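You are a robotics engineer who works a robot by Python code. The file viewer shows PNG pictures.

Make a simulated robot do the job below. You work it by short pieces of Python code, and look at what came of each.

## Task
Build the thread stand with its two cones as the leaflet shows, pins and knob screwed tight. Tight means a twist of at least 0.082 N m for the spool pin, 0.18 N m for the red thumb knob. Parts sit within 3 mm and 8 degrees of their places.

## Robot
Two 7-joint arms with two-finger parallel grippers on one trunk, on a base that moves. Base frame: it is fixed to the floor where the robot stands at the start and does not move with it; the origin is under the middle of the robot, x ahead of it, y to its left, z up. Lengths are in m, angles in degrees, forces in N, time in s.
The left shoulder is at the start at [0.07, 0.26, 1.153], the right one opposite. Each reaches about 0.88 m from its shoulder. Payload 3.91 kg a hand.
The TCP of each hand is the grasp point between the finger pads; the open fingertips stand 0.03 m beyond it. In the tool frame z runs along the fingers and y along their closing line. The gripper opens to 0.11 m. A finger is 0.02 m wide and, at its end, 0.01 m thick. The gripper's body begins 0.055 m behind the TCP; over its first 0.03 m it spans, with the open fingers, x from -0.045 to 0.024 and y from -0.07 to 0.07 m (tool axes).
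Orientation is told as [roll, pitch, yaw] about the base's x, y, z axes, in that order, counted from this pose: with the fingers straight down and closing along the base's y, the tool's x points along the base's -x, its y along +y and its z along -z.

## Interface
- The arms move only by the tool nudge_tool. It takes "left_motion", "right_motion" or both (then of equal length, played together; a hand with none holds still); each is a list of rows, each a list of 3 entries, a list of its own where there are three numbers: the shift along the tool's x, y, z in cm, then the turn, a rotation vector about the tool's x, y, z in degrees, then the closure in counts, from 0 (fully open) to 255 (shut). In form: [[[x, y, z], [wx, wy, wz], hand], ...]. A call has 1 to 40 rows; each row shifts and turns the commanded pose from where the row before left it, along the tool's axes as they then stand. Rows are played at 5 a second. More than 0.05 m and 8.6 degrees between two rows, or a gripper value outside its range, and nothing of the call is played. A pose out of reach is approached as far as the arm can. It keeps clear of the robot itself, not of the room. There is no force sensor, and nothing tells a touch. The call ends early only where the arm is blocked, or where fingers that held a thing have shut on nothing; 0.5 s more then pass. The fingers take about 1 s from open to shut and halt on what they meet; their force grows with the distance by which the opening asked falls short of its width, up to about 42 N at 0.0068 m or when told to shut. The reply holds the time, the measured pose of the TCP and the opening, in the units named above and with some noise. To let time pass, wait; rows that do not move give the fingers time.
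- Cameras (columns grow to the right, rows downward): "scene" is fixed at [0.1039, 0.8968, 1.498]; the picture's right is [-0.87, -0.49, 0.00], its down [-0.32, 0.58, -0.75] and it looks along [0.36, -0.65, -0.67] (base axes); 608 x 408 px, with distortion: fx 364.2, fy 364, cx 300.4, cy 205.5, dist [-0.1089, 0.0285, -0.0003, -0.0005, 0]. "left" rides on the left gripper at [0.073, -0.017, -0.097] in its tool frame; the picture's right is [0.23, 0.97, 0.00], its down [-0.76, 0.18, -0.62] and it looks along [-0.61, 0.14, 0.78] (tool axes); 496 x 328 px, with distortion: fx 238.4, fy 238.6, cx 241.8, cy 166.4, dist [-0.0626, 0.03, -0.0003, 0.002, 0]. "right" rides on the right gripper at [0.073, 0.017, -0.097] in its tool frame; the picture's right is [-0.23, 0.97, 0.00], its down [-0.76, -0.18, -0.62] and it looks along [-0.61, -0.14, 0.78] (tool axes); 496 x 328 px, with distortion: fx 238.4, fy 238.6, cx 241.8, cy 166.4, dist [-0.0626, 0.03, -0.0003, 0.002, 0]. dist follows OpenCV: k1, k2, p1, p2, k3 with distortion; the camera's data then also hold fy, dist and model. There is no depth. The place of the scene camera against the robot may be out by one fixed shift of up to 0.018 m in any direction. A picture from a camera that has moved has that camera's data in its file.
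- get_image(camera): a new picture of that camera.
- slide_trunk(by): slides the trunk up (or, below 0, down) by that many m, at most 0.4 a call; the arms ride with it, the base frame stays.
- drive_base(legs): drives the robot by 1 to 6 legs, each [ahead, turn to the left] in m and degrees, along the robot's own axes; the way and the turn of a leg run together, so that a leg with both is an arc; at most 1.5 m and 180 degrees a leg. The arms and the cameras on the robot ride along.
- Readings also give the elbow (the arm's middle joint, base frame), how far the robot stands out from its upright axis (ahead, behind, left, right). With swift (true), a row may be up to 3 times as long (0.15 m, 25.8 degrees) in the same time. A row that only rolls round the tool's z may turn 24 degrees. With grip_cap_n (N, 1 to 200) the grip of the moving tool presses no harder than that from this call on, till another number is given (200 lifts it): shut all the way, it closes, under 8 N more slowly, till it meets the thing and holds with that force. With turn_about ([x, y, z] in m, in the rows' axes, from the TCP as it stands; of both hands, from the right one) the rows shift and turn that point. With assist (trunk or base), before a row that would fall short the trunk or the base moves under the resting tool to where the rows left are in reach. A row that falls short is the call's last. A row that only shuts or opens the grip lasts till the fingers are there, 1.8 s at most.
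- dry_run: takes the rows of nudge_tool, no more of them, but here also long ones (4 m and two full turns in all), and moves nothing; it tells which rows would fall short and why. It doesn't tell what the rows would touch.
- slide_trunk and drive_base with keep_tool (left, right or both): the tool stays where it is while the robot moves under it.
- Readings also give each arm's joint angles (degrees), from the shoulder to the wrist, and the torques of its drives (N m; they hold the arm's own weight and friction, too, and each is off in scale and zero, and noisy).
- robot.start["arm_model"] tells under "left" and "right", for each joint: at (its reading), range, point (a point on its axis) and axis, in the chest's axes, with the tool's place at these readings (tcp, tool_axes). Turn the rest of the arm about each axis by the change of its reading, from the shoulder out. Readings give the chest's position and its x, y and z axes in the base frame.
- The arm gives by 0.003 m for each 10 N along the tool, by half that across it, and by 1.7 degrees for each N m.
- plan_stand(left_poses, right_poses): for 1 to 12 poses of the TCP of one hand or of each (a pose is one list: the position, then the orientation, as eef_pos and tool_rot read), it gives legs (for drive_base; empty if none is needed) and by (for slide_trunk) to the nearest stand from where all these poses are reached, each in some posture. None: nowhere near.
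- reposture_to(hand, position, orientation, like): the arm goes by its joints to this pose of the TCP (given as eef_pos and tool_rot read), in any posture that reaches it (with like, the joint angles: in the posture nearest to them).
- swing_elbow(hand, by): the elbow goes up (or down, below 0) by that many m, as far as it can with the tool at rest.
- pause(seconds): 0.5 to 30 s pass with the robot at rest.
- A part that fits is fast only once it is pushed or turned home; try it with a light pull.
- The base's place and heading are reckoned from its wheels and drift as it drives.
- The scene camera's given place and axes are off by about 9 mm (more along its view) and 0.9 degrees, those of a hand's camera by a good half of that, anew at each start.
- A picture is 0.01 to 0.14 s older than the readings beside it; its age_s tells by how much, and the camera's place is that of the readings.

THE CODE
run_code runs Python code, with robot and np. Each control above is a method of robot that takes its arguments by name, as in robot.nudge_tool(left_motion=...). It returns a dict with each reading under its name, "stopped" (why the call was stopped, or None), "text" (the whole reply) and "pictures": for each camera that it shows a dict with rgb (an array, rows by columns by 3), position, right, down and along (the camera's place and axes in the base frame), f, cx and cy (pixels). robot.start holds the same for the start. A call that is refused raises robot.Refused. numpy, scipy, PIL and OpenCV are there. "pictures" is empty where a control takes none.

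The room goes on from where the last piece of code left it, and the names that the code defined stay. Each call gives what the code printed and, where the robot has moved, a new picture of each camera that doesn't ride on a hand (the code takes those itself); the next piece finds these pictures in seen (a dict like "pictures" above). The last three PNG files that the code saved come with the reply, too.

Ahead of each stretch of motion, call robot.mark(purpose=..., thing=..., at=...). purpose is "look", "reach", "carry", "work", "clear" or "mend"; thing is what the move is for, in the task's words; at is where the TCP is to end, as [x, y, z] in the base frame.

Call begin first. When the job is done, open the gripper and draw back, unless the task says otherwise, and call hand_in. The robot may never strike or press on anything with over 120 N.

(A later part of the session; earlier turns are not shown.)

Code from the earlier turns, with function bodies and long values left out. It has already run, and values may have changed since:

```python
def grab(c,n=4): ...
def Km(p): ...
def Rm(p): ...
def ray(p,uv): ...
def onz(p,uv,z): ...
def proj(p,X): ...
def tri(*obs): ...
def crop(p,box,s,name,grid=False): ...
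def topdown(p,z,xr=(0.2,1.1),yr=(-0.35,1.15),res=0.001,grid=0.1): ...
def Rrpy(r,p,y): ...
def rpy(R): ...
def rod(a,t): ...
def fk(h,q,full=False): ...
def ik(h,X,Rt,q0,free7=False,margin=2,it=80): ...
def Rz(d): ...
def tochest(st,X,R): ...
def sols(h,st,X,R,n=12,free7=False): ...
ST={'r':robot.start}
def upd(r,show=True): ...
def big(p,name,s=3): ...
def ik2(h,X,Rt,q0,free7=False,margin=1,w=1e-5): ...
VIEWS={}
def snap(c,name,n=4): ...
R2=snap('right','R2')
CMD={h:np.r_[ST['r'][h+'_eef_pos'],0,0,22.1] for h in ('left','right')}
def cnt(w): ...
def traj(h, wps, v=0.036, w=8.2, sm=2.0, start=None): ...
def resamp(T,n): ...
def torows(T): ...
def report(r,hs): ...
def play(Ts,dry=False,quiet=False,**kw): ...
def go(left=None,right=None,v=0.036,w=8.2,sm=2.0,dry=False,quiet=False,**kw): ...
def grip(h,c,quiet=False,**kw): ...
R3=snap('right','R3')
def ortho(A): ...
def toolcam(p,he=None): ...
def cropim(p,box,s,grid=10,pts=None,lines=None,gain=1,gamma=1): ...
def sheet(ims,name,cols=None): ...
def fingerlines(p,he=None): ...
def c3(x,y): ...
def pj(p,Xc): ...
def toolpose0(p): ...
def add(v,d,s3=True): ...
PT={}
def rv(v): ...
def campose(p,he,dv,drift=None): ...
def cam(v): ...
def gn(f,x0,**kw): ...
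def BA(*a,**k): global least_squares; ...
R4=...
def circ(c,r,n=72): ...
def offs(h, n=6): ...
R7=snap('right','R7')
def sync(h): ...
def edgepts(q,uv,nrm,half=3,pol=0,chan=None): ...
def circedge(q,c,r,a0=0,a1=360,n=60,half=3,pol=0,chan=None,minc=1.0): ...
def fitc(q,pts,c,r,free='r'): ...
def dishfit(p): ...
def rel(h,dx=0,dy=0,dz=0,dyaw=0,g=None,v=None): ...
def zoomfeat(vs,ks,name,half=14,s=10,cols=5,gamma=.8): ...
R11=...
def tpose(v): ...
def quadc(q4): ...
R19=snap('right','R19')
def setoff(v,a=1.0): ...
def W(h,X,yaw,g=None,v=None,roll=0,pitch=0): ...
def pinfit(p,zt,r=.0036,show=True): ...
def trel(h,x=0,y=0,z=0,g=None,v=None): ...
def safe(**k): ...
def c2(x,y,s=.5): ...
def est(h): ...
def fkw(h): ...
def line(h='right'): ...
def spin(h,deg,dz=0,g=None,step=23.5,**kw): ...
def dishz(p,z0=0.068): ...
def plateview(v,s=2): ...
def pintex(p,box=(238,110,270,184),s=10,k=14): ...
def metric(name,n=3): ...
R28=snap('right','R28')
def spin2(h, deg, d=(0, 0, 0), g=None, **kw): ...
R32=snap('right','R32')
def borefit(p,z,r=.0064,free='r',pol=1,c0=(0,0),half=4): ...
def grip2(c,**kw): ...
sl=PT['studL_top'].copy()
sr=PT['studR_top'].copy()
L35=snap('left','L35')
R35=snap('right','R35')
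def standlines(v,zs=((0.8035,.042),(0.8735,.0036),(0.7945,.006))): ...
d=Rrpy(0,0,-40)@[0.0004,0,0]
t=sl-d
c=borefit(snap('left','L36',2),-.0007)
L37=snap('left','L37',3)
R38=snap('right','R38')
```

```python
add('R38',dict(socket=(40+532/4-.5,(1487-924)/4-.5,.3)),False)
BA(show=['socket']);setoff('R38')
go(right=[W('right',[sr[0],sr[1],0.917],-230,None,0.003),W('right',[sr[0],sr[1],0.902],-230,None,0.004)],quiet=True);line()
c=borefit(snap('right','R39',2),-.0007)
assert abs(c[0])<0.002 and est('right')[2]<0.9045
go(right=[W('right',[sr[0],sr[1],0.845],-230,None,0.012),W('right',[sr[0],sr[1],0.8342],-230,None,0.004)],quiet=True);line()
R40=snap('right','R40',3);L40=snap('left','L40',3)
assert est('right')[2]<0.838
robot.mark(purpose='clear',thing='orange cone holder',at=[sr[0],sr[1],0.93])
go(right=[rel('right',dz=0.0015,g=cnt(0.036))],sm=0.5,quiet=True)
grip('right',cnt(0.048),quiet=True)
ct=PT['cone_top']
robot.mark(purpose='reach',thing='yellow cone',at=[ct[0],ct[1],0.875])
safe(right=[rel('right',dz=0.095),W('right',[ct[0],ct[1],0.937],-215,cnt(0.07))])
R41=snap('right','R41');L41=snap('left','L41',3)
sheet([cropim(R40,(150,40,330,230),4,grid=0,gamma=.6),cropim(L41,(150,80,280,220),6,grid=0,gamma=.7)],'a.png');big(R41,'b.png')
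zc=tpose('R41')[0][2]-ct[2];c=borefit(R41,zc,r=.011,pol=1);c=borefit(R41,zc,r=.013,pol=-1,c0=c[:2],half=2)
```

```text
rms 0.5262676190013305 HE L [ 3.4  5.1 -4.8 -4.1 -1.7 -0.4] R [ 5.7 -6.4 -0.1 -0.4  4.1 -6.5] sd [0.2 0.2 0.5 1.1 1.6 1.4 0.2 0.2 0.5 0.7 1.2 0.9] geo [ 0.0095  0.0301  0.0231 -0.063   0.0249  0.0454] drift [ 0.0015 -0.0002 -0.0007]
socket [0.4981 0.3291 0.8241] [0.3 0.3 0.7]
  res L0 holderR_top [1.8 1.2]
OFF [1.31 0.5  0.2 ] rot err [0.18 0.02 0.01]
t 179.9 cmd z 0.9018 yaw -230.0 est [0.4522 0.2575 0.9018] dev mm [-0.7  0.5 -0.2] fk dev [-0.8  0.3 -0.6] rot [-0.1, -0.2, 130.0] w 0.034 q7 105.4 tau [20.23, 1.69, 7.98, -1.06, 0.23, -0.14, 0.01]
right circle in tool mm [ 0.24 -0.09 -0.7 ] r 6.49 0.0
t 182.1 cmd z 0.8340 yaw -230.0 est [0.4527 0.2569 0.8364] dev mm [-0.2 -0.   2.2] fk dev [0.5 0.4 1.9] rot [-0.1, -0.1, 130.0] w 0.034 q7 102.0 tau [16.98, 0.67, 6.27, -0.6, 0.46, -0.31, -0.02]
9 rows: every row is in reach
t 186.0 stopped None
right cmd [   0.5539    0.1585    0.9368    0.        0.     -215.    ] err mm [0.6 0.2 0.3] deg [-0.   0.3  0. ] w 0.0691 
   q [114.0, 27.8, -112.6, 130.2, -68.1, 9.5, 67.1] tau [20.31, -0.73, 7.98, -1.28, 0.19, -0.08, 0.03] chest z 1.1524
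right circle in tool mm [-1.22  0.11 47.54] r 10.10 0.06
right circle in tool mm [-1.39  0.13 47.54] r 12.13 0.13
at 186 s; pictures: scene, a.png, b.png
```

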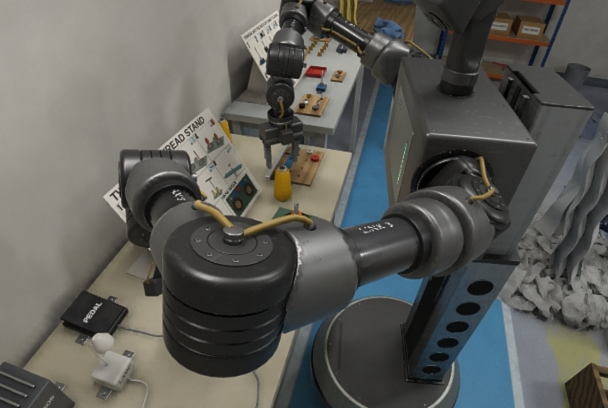

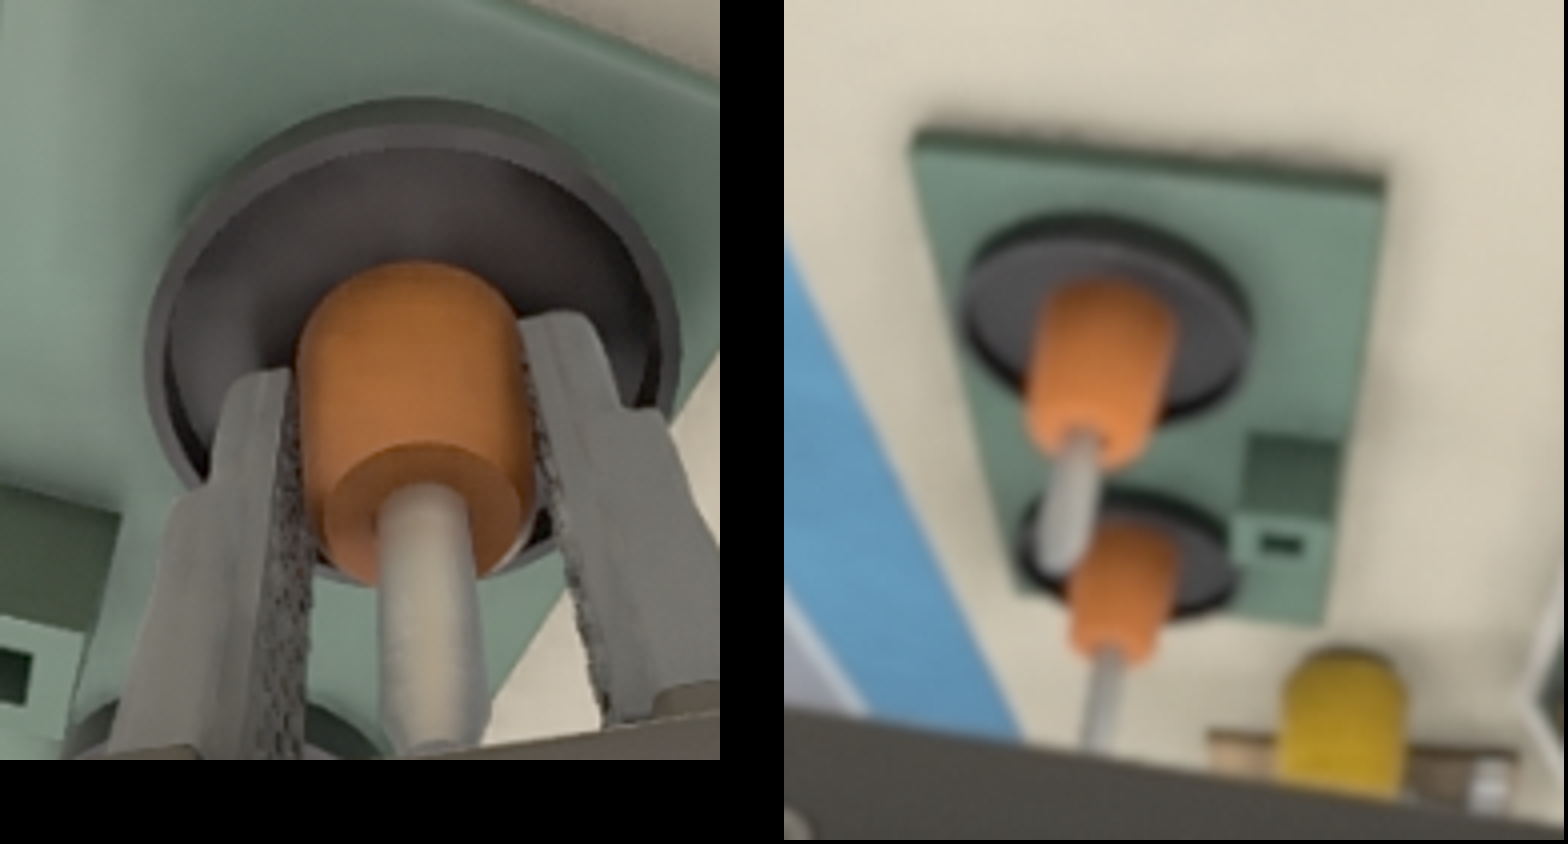

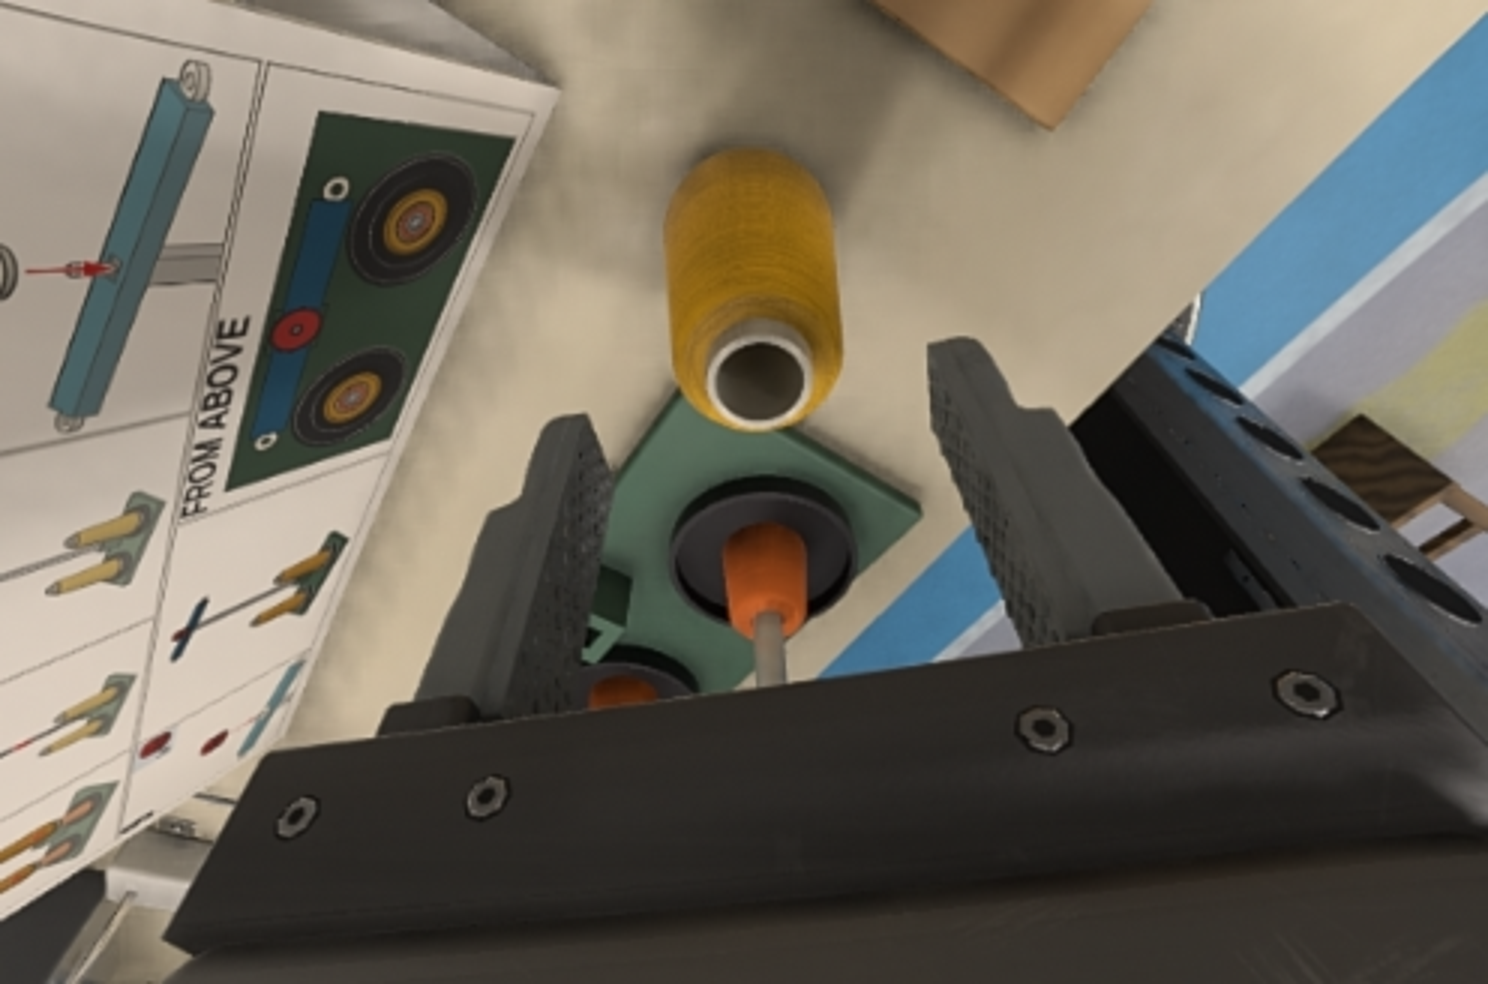

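```python
add('R41',dict(cone_top=tuple(proj(toolcam(R41),[-0.0013,0.0001,zc]))+(.25,)),False)
add('R41',dict(lf_cone=(415,220),lf_knob=(296,330),lf_eye=(336,189)))
BA(show=['cone_top']);setoff('R41');ct=PT['cone_top']
go(right=[W('right',[ct[0],ct[1],0.868],-215,cnt(0.06))],v=0.02,quiet=True)
grip('right',255)
R42=snap('right','R42',2);c=borefit(R42,-.022,r=.0101)
robot.mark(purpose='carry',thing='yellow cone',at=[sl[0],sl[1],0.886])
go(right=[rel('right',dz=0.008)],v=0.008,quiet=True);line()
R43=snap('right','R43',2);c2_=borefit(R43,-.022,r=.0101)
assert np.linalg.norm(c2_-c)<0.001
safe(right=[rel('right',dz=0.1),W('right',[sl[0]+0.025,sl[1]-0.05,0.985],-215),W('right',[sl[0],sl[1],0.983],-215,None,0.02),W('right',[sl[0],sl[1],0.972],-215,None,0.008)],v=0.03)
R44=snap('right','R44');L44=snap('left','L44',3);c=borefit(R44,-.022,r=.0101);line()
sheet([cropim(R42,(150,20,350,240),3,grid=0,gamma=.7),cropim(R44,(150,20,350,240),3,grid=0,gamma=.7,lines=standlines('R44')),cropim(L44,(150,80,280,220),5,grid=0,gamma=.7)],'a.png')
```

```text
rms 0.5325005884163124 HE L [ 3.4  5.1 -4.8 -4.1 -1.9 -0.2] R [ 5.8 -6.4 -0.1 -0.3  4.  -6.4] sd [0.2 0.2 0.5 1.1 1.6 1.4 0.2 0.2 0.5 0.7 1.1 0.8] geo [ 0.0095  0.0301  0.0231 -0.063   0.0249  0.0454] drift [ 0.0013 -0.0002 -0.0008]
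cone_top [0.5547 0.1591 0.8906] [0.3 0.3 0.7]
  res L0 holderR_top [1.8 1.2]
OFF [1.69 0.19 0.61] rot err [-0.07  0.19 -0.  ]
t 188.7 stopped None
right cmd [   0.553     0.1589    0.8674    0.        0.     -215.    ] err mm [1.  2.1 0.2] deg [ 0.3 -0.2  0.3] w 0.0473 
   q [104.3, 26.3, -115.8, 127.8, -66.9, -1.6, 65.2] tau [21.19, -0.34, 7.93, -0.56, 0.19, -0.15, 0.03] chest z 1.1524
right circle in tool mm [ -1.35  -0.93 -22.  ] r 10.26 0.07
t 190.0 cmd z 0.8754 yaw -215.0 est [0.5534 0.1592 0.8752] dev mm [-1.3  0.2 -0.8] fk dev [-0.   0.7  0.6] rot [-0.4, 0.0, 145.3] w 0.0473 q7 65.7 tau [21.8, -0.69, 8.13, -0.96, 0.23, 0.0, 0.03]
right circle in tool mm [ -1.3   -0.94 -22.  ] r 10.23 0.11
17 rows: every row is in reach
t 193.6 stopped None
right cmd [   0.433     0.3852    0.9714    0.        0.     -215.    ] err mm [-0.3  1.1  0.3] deg [ 0.3 -0.2  0.3] w 0.0473 
   q [116.7, -10.3, -102.6, 105.6, -66.0, 20.4, 84.2] tau [19.94, 6.47, 8.53, -3.2, 0.24, -0.15, -0.04] chest z 1.1529
right circle in tool mm [ -1.28  -0.84 -22.  ] r 10.19 0.09
t 193.6 cmd z 0.9714 yaw -215.0 est [0.4324 0.3861 0.9713] dev mm [-2.3  0.6 -0.7] fk dev [-0.7 -0.3 -0.2] rot [-0.4, 0.0, 145.3] w 0.0473 q7 84.2 tau [19.94, 6.47, 8.53, -3.2, 0.24, -0.15, -0.04]
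at 194 s; pictures: scene, a.png
```

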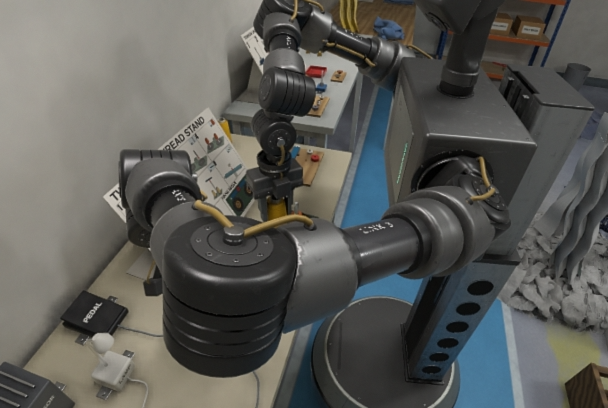

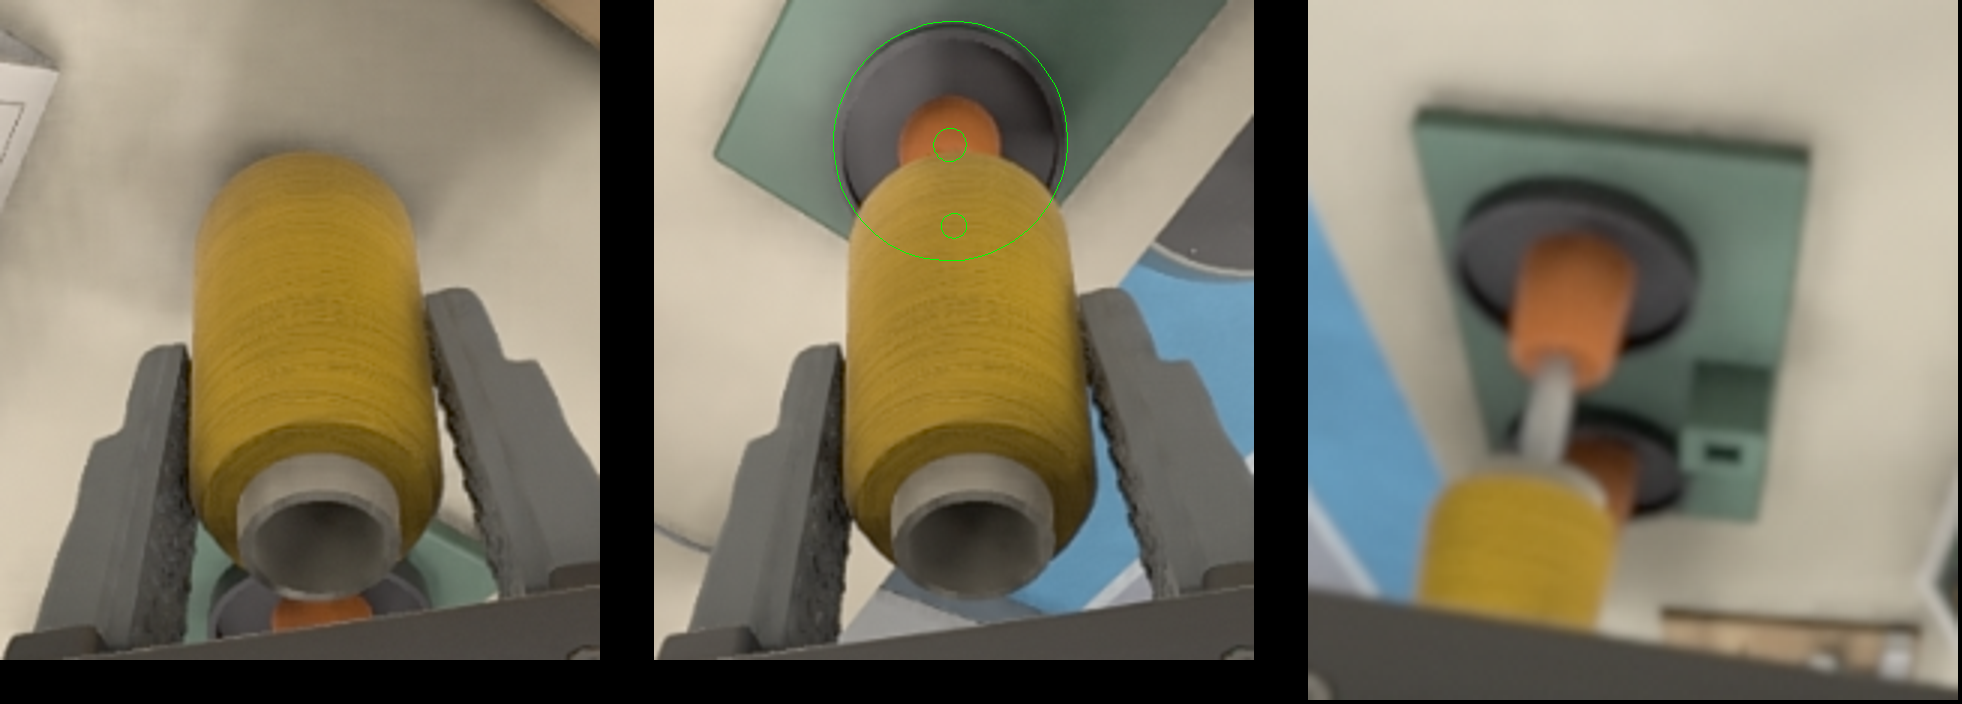

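```python
def lower(h,z0,z1,step=0.003,thr=0.0013):
    # lowers in short steps until the hand stays behind its aim
    f0=(fkw(h)-CMD[h][:3])[2];e0=(est(h)-CMD[h][:3])[2];t0=ST['r'][h+'_joint torques'][0]
    for z in np.arange(z0,z1-1e-6,-step):
        go(**{h:[rel(h,dz=z-CMD[h][2],v=0.003)]},sm=0.5,quiet=True);line(h)
        lag=((fkw(h)-CMD[h][:3])[2]-f0+(est(h)-CMD[h][:3])[2]-e0)/2
        if lag>thr: print('contact, lag',lag);return True
    return False
go(right=[rel('right',0.0017,-0.0009,-0.015,v=0.008),rel('right',0.0017,-0.0009,0.925-CMD['right'][2],v=0.012),rel('right',0.0017,-0.0009,0.896-CMD['right'][2],v=0.007)],quiet=True);line()
if est('right')[2]<0.8975: lower('right',0.890,0.881)
R45=snap('right','R45');L45=snap('left','L45',3);c=borefit(R45,-.022,r=.0101)
sheet([cropim(R45,(150,20,350,240),4,grid=0,gamma=.7,lines=standlines('R45')),cropim(L45,(150,80,280,220),6,grid=0,gamma=.7)],'a.png')
```

```text
t 196.1 cmd z 0.8960 yaw -215.0 est [0.4355 0.3849 0.8961] dev mm [-0.9  0.4 -0.5] fk dev [-0.4  0.2  0.6] rot [-0.4, 0.0, 145.3] w 0.0473 q7 83.5 tau [20.93, 4.44, 8.76, -2.08, 0.25, -0.14, 0.0]
t 197.0 cmd z 0.8900 yaw -215.0 est [0.4351 0.385  0.8907] dev mm [-1.3  0.5  0.1] fk dev [-0.9  0.1  0.6] rot [-0.4, 0.0, 145.3] w 0.0473 q7 83.4 tau [20.76, 3.83, 8.61, -2.11, 0.23, -0.13, -0.02]
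t 197.8 cmd z 0.8870 yaw -215.0 est [0.4349 0.3856 0.8874] dev mm [-1.5  1.1 -0.2] fk dev [-1.2  0.6  0. ] rot [-0.4, 0.0, 145.3] w 0.0473 q7 83.4 tau [20.27, 3.77, 8.25, -2.47, 0.27, -0.08, -0.05]
t 198.3 cmd z 0.8840 yaw -215.0 est [0.4352 0.3858 0.8853] dev mm [-1.1  1.3  0.6] fk dev [-0.7  0.7  1.6] rot [-0.4, -0.1, 145.3] w 0.0473 q7 83.2 tau [19.27, 3.47, 7.49, -2.28, 0.25, -0.25, -0.05]
t 198.9 cmd z 0.8810 yaw -215.0 est [0.435  0.3849 0.8856] dev mm [-1.3  0.4  4. ] fk dev [-0.7  1.1  4.1] rot [-0.4, 0.1, 145.2] w 0.0473 q7 83.3 tau [16.28, 2.04, 5.75, -1.77, 0.42, -0.32, -0.02]
contact, lag 0.003983085269207709
right circle in tool mm [ -1.19  -0.81 -22.  ] r 10.18 0.08
at 199 s; pictures: scene, a.png
```

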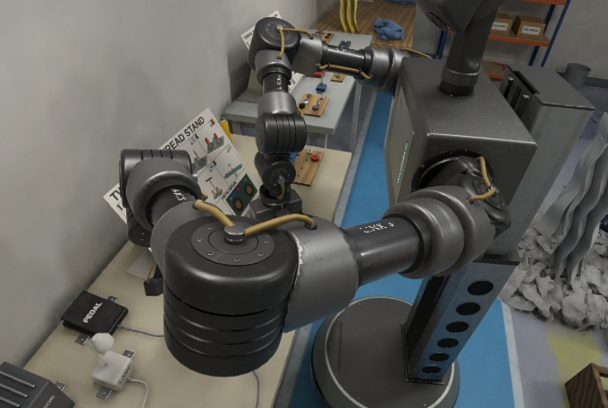

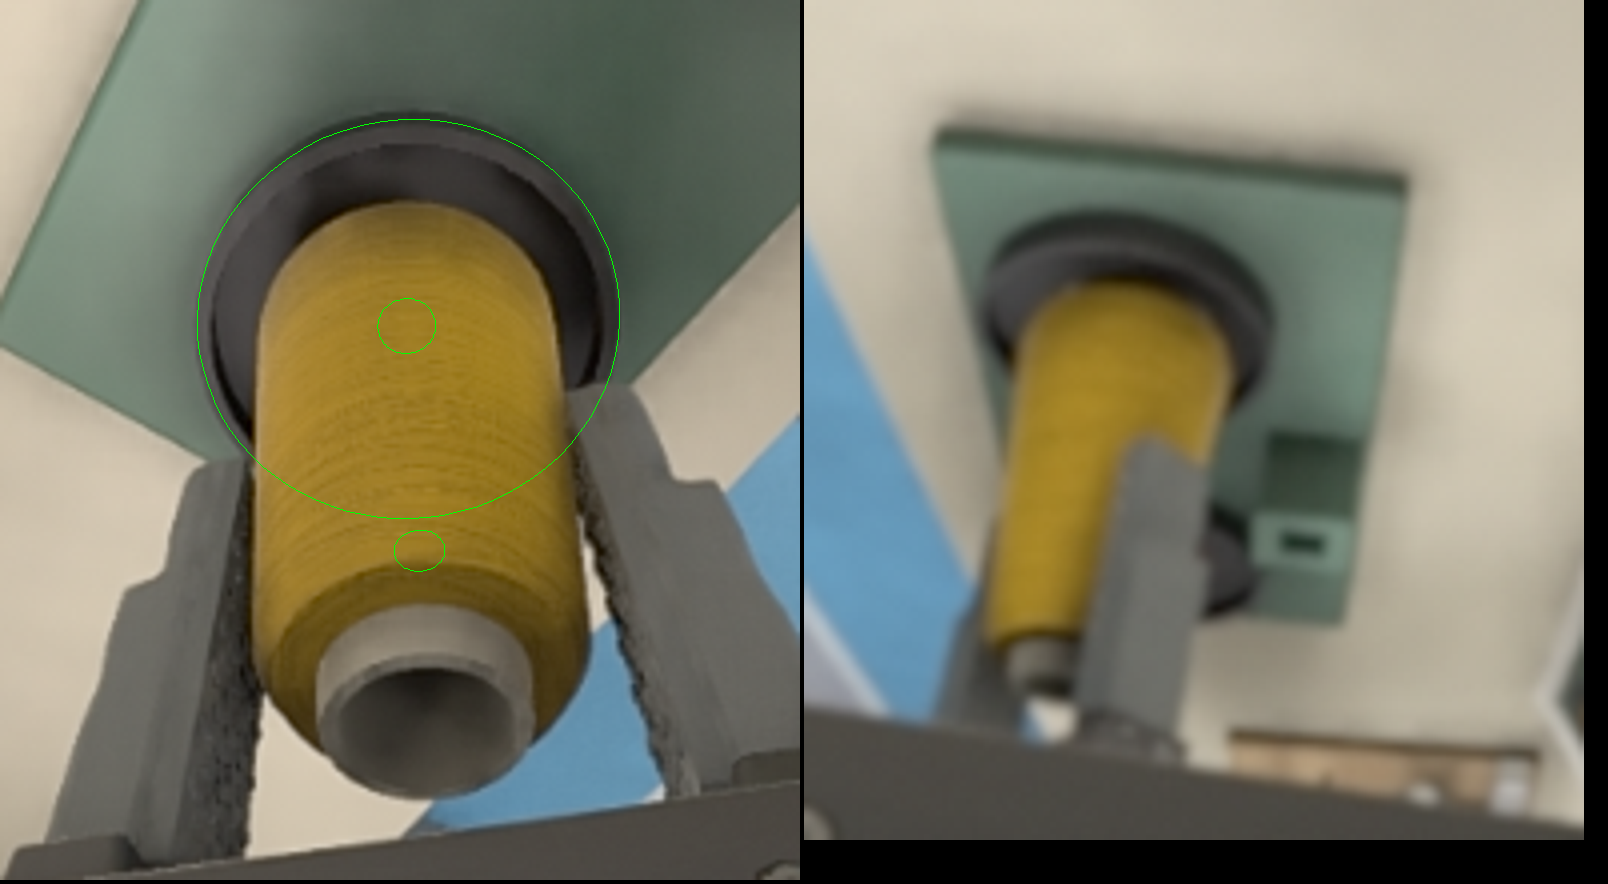

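```python
robot.mark(purpose='clear',thing='yellow cone',at=[sl[0],sl[1],0.96])
go(right=[rel('right',dz=0.004,g=cnt(0.049))],sm=0.5,quiet=True)
grip('right',cnt(0.066),quiet=True)
c2t=onz(cam('S0'),(221.5,118.7),0.8905);print(c2t)
robot.mark(purpose='reach',thing='yellow cone',at=[c2t[0],c2t[1],0.868])
safe(right=[rel('right',dz=0.08),[0.56,0.14,0.97,0,0,-270],[0.76,0.015,0.96,0,-8,-325,cnt(0.07)],W('right',[c2t[0]-0.006,c2t[1],0.94],-345,pitch=-9)])
R46=snap('right','R46');big(R46,'a.png')
print(proj(cam('R46'),c2t))
```

```text
[0.8899 0.0117 0.8905]
23 rows: every row is in reach
t 205.6 stopped None
right cmd [   0.8822    0.0115    0.9394    0.       -9.     -345.    ] err mm [ 3.3  2.2 -0.6] deg [-0.1  0.1  0.3] w 0.0691 
   q [107.7, 35.7, -124.0, 60.1, -68.4, 19.1, 122.7] tau [26.35, -2.51, 7.46, -3.14, 0.57, -0.19, 0.03] chest z 1.1523
[246.3356 122.1348]
at 206 s; pictures: scene, a.png
```

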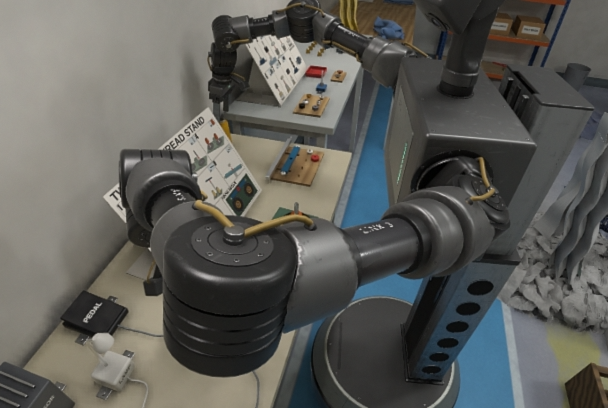

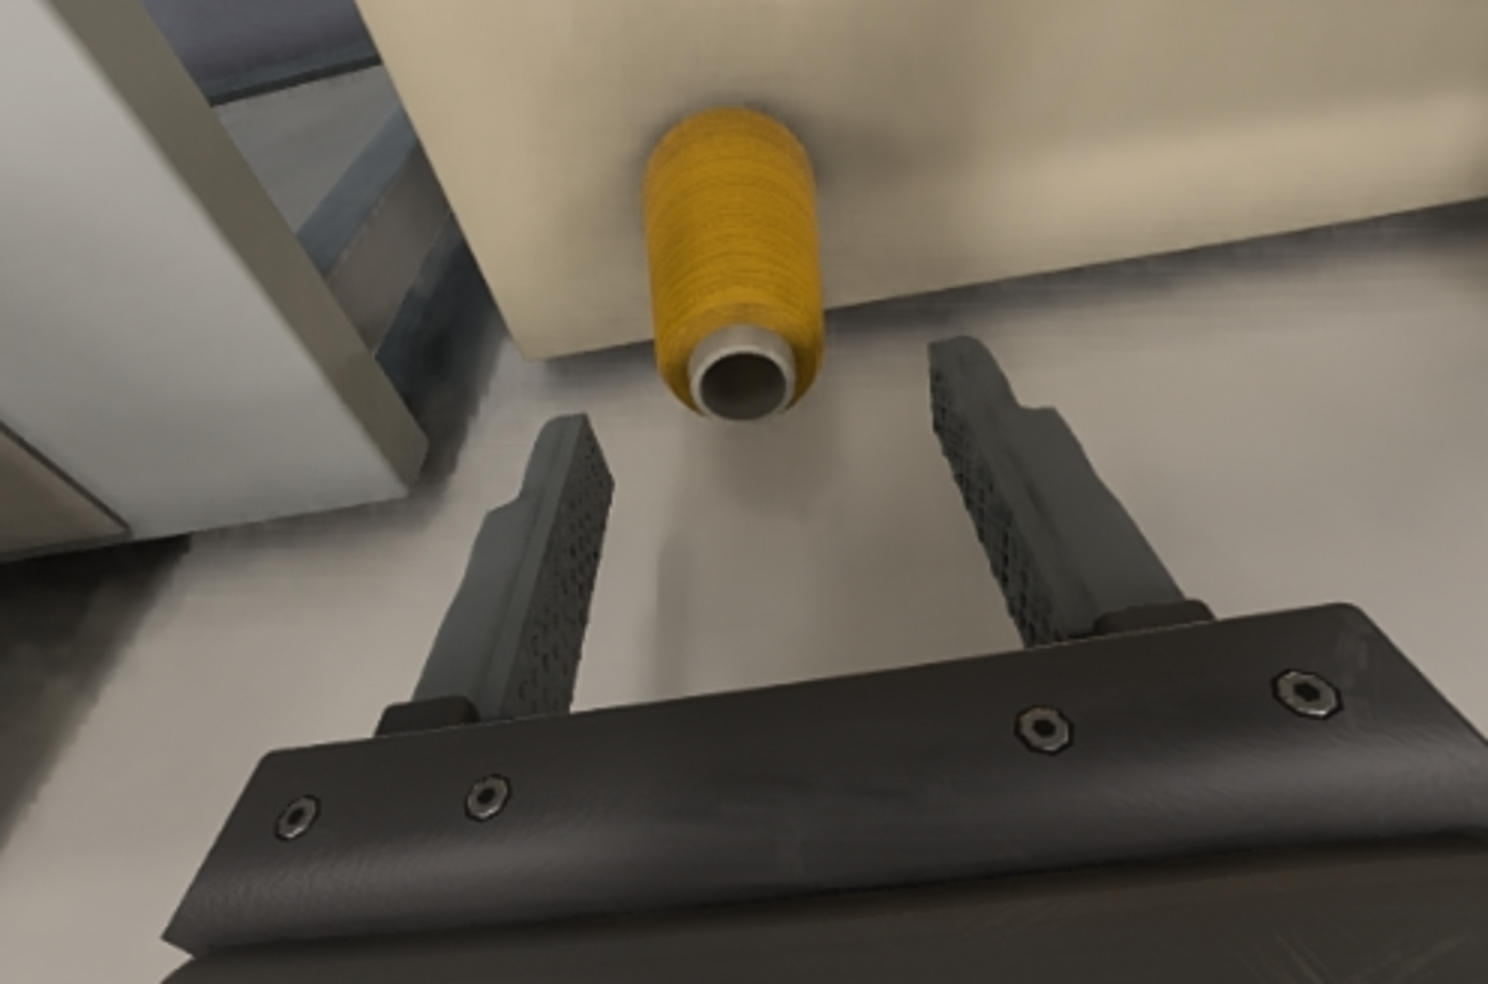

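```python
def wfit(v,c,r,pol=1,half=4,free='r'):
    q=cam(v);c=np.array(c,float)
    for it in range(4):
        x,e=fitc(q,circedge(q,c,r,0,360,n=40,half=max(2,half-it),pol=pol),c,r,free);c[:2]=x[:2]
        if free=='z':c[2]=x[2]
        else:r=x[2]
    print(v,'circle',c,'r %.2f'%(r*1e3),round(e,2),'rel TCP mm',np.round((c-tpose(v)[0])*1e3,2));return c
c2t=wfit('R46',onz(cam('R46'),c3(743,383),0.8905),.0101);setoff('R46')
back=-0.0047*np.array([np.cos(np.radians(15)),np.sin(np.radians(15)),0])
go(right=[W('right',np.r_[c2t[:2],0.868]+back,-345,cnt(0.06),pitch=-9)],v=0.02,quiet=True)
grip('right',255)
R47=snap('right','R47',2);ca=wfit('R47',c2t,.0101)
robot.mark(purpose='carry',thing='yellow cone',at=[sr[0],sr[1],0.886])
go(right=[rel('right',dz=0.008)],v=0.008,quiet=True);line()
R48=snap('right','R48',2);cb=wfit('R48',c2t+[0,0,.008],.0101)
d=np.linalg.norm(proj(cam('R47'),ca)-proj(cam('R48'),cb));print('px shift',d);assert d<1.5
back=-0.0047*np.array([np.cos(np.radians(85)),np.sin(np.radians(85)),0])
safe(right=[rel('right',dx=-0.025,dz=0.06),[0.66,0.05,0.97,0,-9,-315],W('right',np.r_[sr[:2],0.985]+back+[0.04,-0.04,0],-277,pitch=-9),W('right',np.r_[sr[:2],0.983]+back,-275,None,0.02,pitch=-9),W('right',np.r_[sr[:2],0.972]+back,-275,None,0.008,pitch=-9)],v=0.03)
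R49=snap('right','R49');L49=snap('left','L49',3);cc=wfit('R49',tpose('R49')[0]-back+[0,0,.0225],.0101);line()
sheet([cropim(R47,(150,20,350,240),3,grid=0,gamma=.7),cropim(R49,(150,0,350,240),3,grid=0,gamma=.7,lines=standlines('R49')),cropim(L49,(150,80,280,220),5,grid=0,gamma=.7)],'a.png')
```

```text
R46 circle [0.8956 0.0127 0.8905] r 10.00 0.07 rel TCP mm [ 10.81  -1.32 -48.13]
OFF [ 2.64  2.47 -0.76] rot err [-0.13  0.03  0.32]
t 208.5 stopped None
right cmd [   0.8884    0.009     0.8688    0.       -9.     -345.    ] err mm [2.4 3.2 0.1] deg [-0.2  0.1  0.4] w 0.0471 
   q [100.2, 35.0, -125.5, 57.1, -61.0, 17.8, 123.2] tau [27.19, -1.86, 7.35, -3.49, 0.51, -0.21, 0.01] chest z 1.1525
R47 circle [0.8974 0.0141 0.8905] r 10.21 0.07 rel TCP mm [ 7.01  1.43 21.33]
t 209.7 cmd z 0.8768 yaw -345.0 est [0.889  0.0118 0.8776] dev mm [-2.1  0.3  1.6] fk dev [-0.3  1.8  0.1] rot [-0.2, -8.9, 15.4] w 0.0471 q7 123.3 tau [27.1, -1.75, 7.19, -3.74, 0.43, -0.08, -0.03]
R48 circle [0.8968 0.0134 0.8985] r 10.29 0.08 rel TCP mm [ 7.73  1.59 20.86]
px shift 0.06439787575875994
24 rows: every row is in reach
t 214.9 stopped None
right cmd [   0.4498    0.2498    0.9728    0.       -9.     -275.    ] err mm [ 2.   0.  -1.1] deg [-0.1 -0.1  0.3] w 0.0471 
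   q [118.2, 11.6, -103.0, 138.0, -60.8, 5.2, 153.7] tau [18.97, 1.7, 7.74, -2.87, 0.32, -0.31, -0.02] chest z 1.1526
R49 circle [0.4521 0.2551 0.9945] r 9.99 0.07 rel TCP mm [ 0.71  5.13 22.5 ]
t 214.9 cmd z 0.9728 yaw -275.0 est [0.4513 0.25   0.972 ] dev mm [-1.1 -2.3 -0. ] fk dev [-0.1  0.5 -0.2] rot [-0.1, -8.9, 85.3] w 0.0471 q7 153.7 tau [18.97, 1.7, 7.74, -2.87, 0.32, -0.31, -0.02]
at 215 s; pictures: scene, a.png
```

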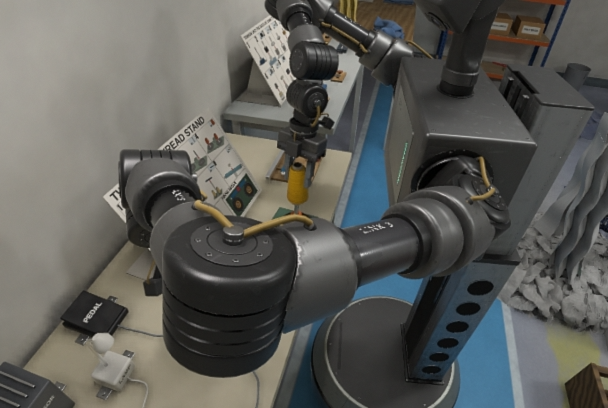

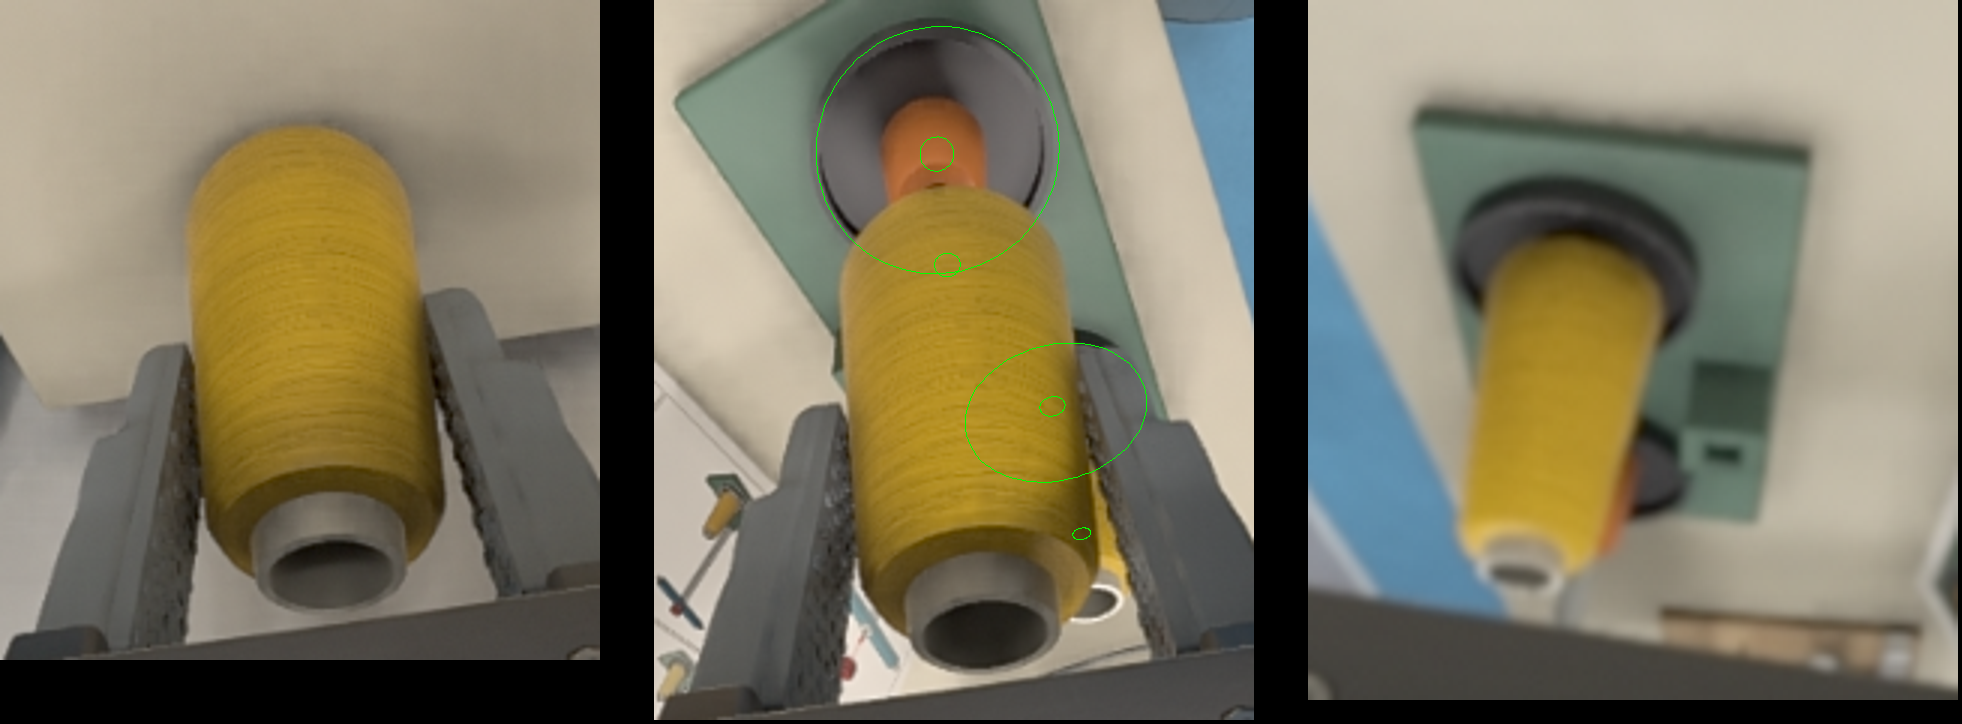

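```python
z0=CMD['right'][2]
go(right=[rel('right',0.0013,0.0012,-0.015,v=0.008),rel('right',0.0013,0.0012,0.925-z0,v=0.012),rel('right',0.0013,0.0012,0.893-z0,v=0.007)],quiet=True);line()
assert est('right')[2]<0.8945
go(right=[rel('right',dz=0.8840-CMD['right'][2],v=0.003)],sm=1,quiet=True);line()
R50=snap('right','R50');wfit('R50',np.r_[sr[:2],0.9075],.0101)
sheet([cropim(R28,(385,25,435,75),10,grid=5),cropim(R19,(330,92,380,142),10,grid=5),cropim(R7,(260,30,310,80),10,grid=5),cropim(R32,(360,118,410,168),10,grid=5),cropim(R3,(298,55,348,105),10,grid=5),cropim(R2,(150,100,200,150),10,grid=5)],'a.png',3)
sheet([cropim(R28,(230,188,280,238),10,grid=5),cropim(R4,(160,172,210,222),10,grid=5),cropim(R7,(182,175,232,225),10,grid=5),cropim(R11,(82,205,132,255),10,grid=5),cropim(R3,(182,150,232,200),10,grid=5),cropim(R2,(35,105,85,155),10,grid=5)],'b.png',3)
```

```text
t 217.5 cmd z 0.8930 yaw -275.0 est [0.453  0.2521 0.8927] dev mm [-0.7 -1.4  0.4] fk dev [-0.4  0.3 -0.1] rot [-0.1, -8.9, 85.3] w 0.0471 q7 150.8 tau [20.04, 1.25, 7.85, -0.75, 0.37, -0.26, -0.01]
t 218.5 cmd z 0.8840 yaw -275.0 est [0.4527 0.2518 0.886 ] dev mm [-1.1 -1.7  2.7] fk dev [-0.3  0.4  2.1] rot [-0.2, -9.3, 85.3] w 0.0471 q7 150.6 tau [17.92, 0.73, 5.71, 0.67, 0.24, 0.39, 0.02]
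R50 circle [0.4541 0.2595 0.9075] r 11.14 0.19 rel TCP mm [ 1.43  7.72 21.51]
at 219 s; pictures: scene, a.png, b.png
```

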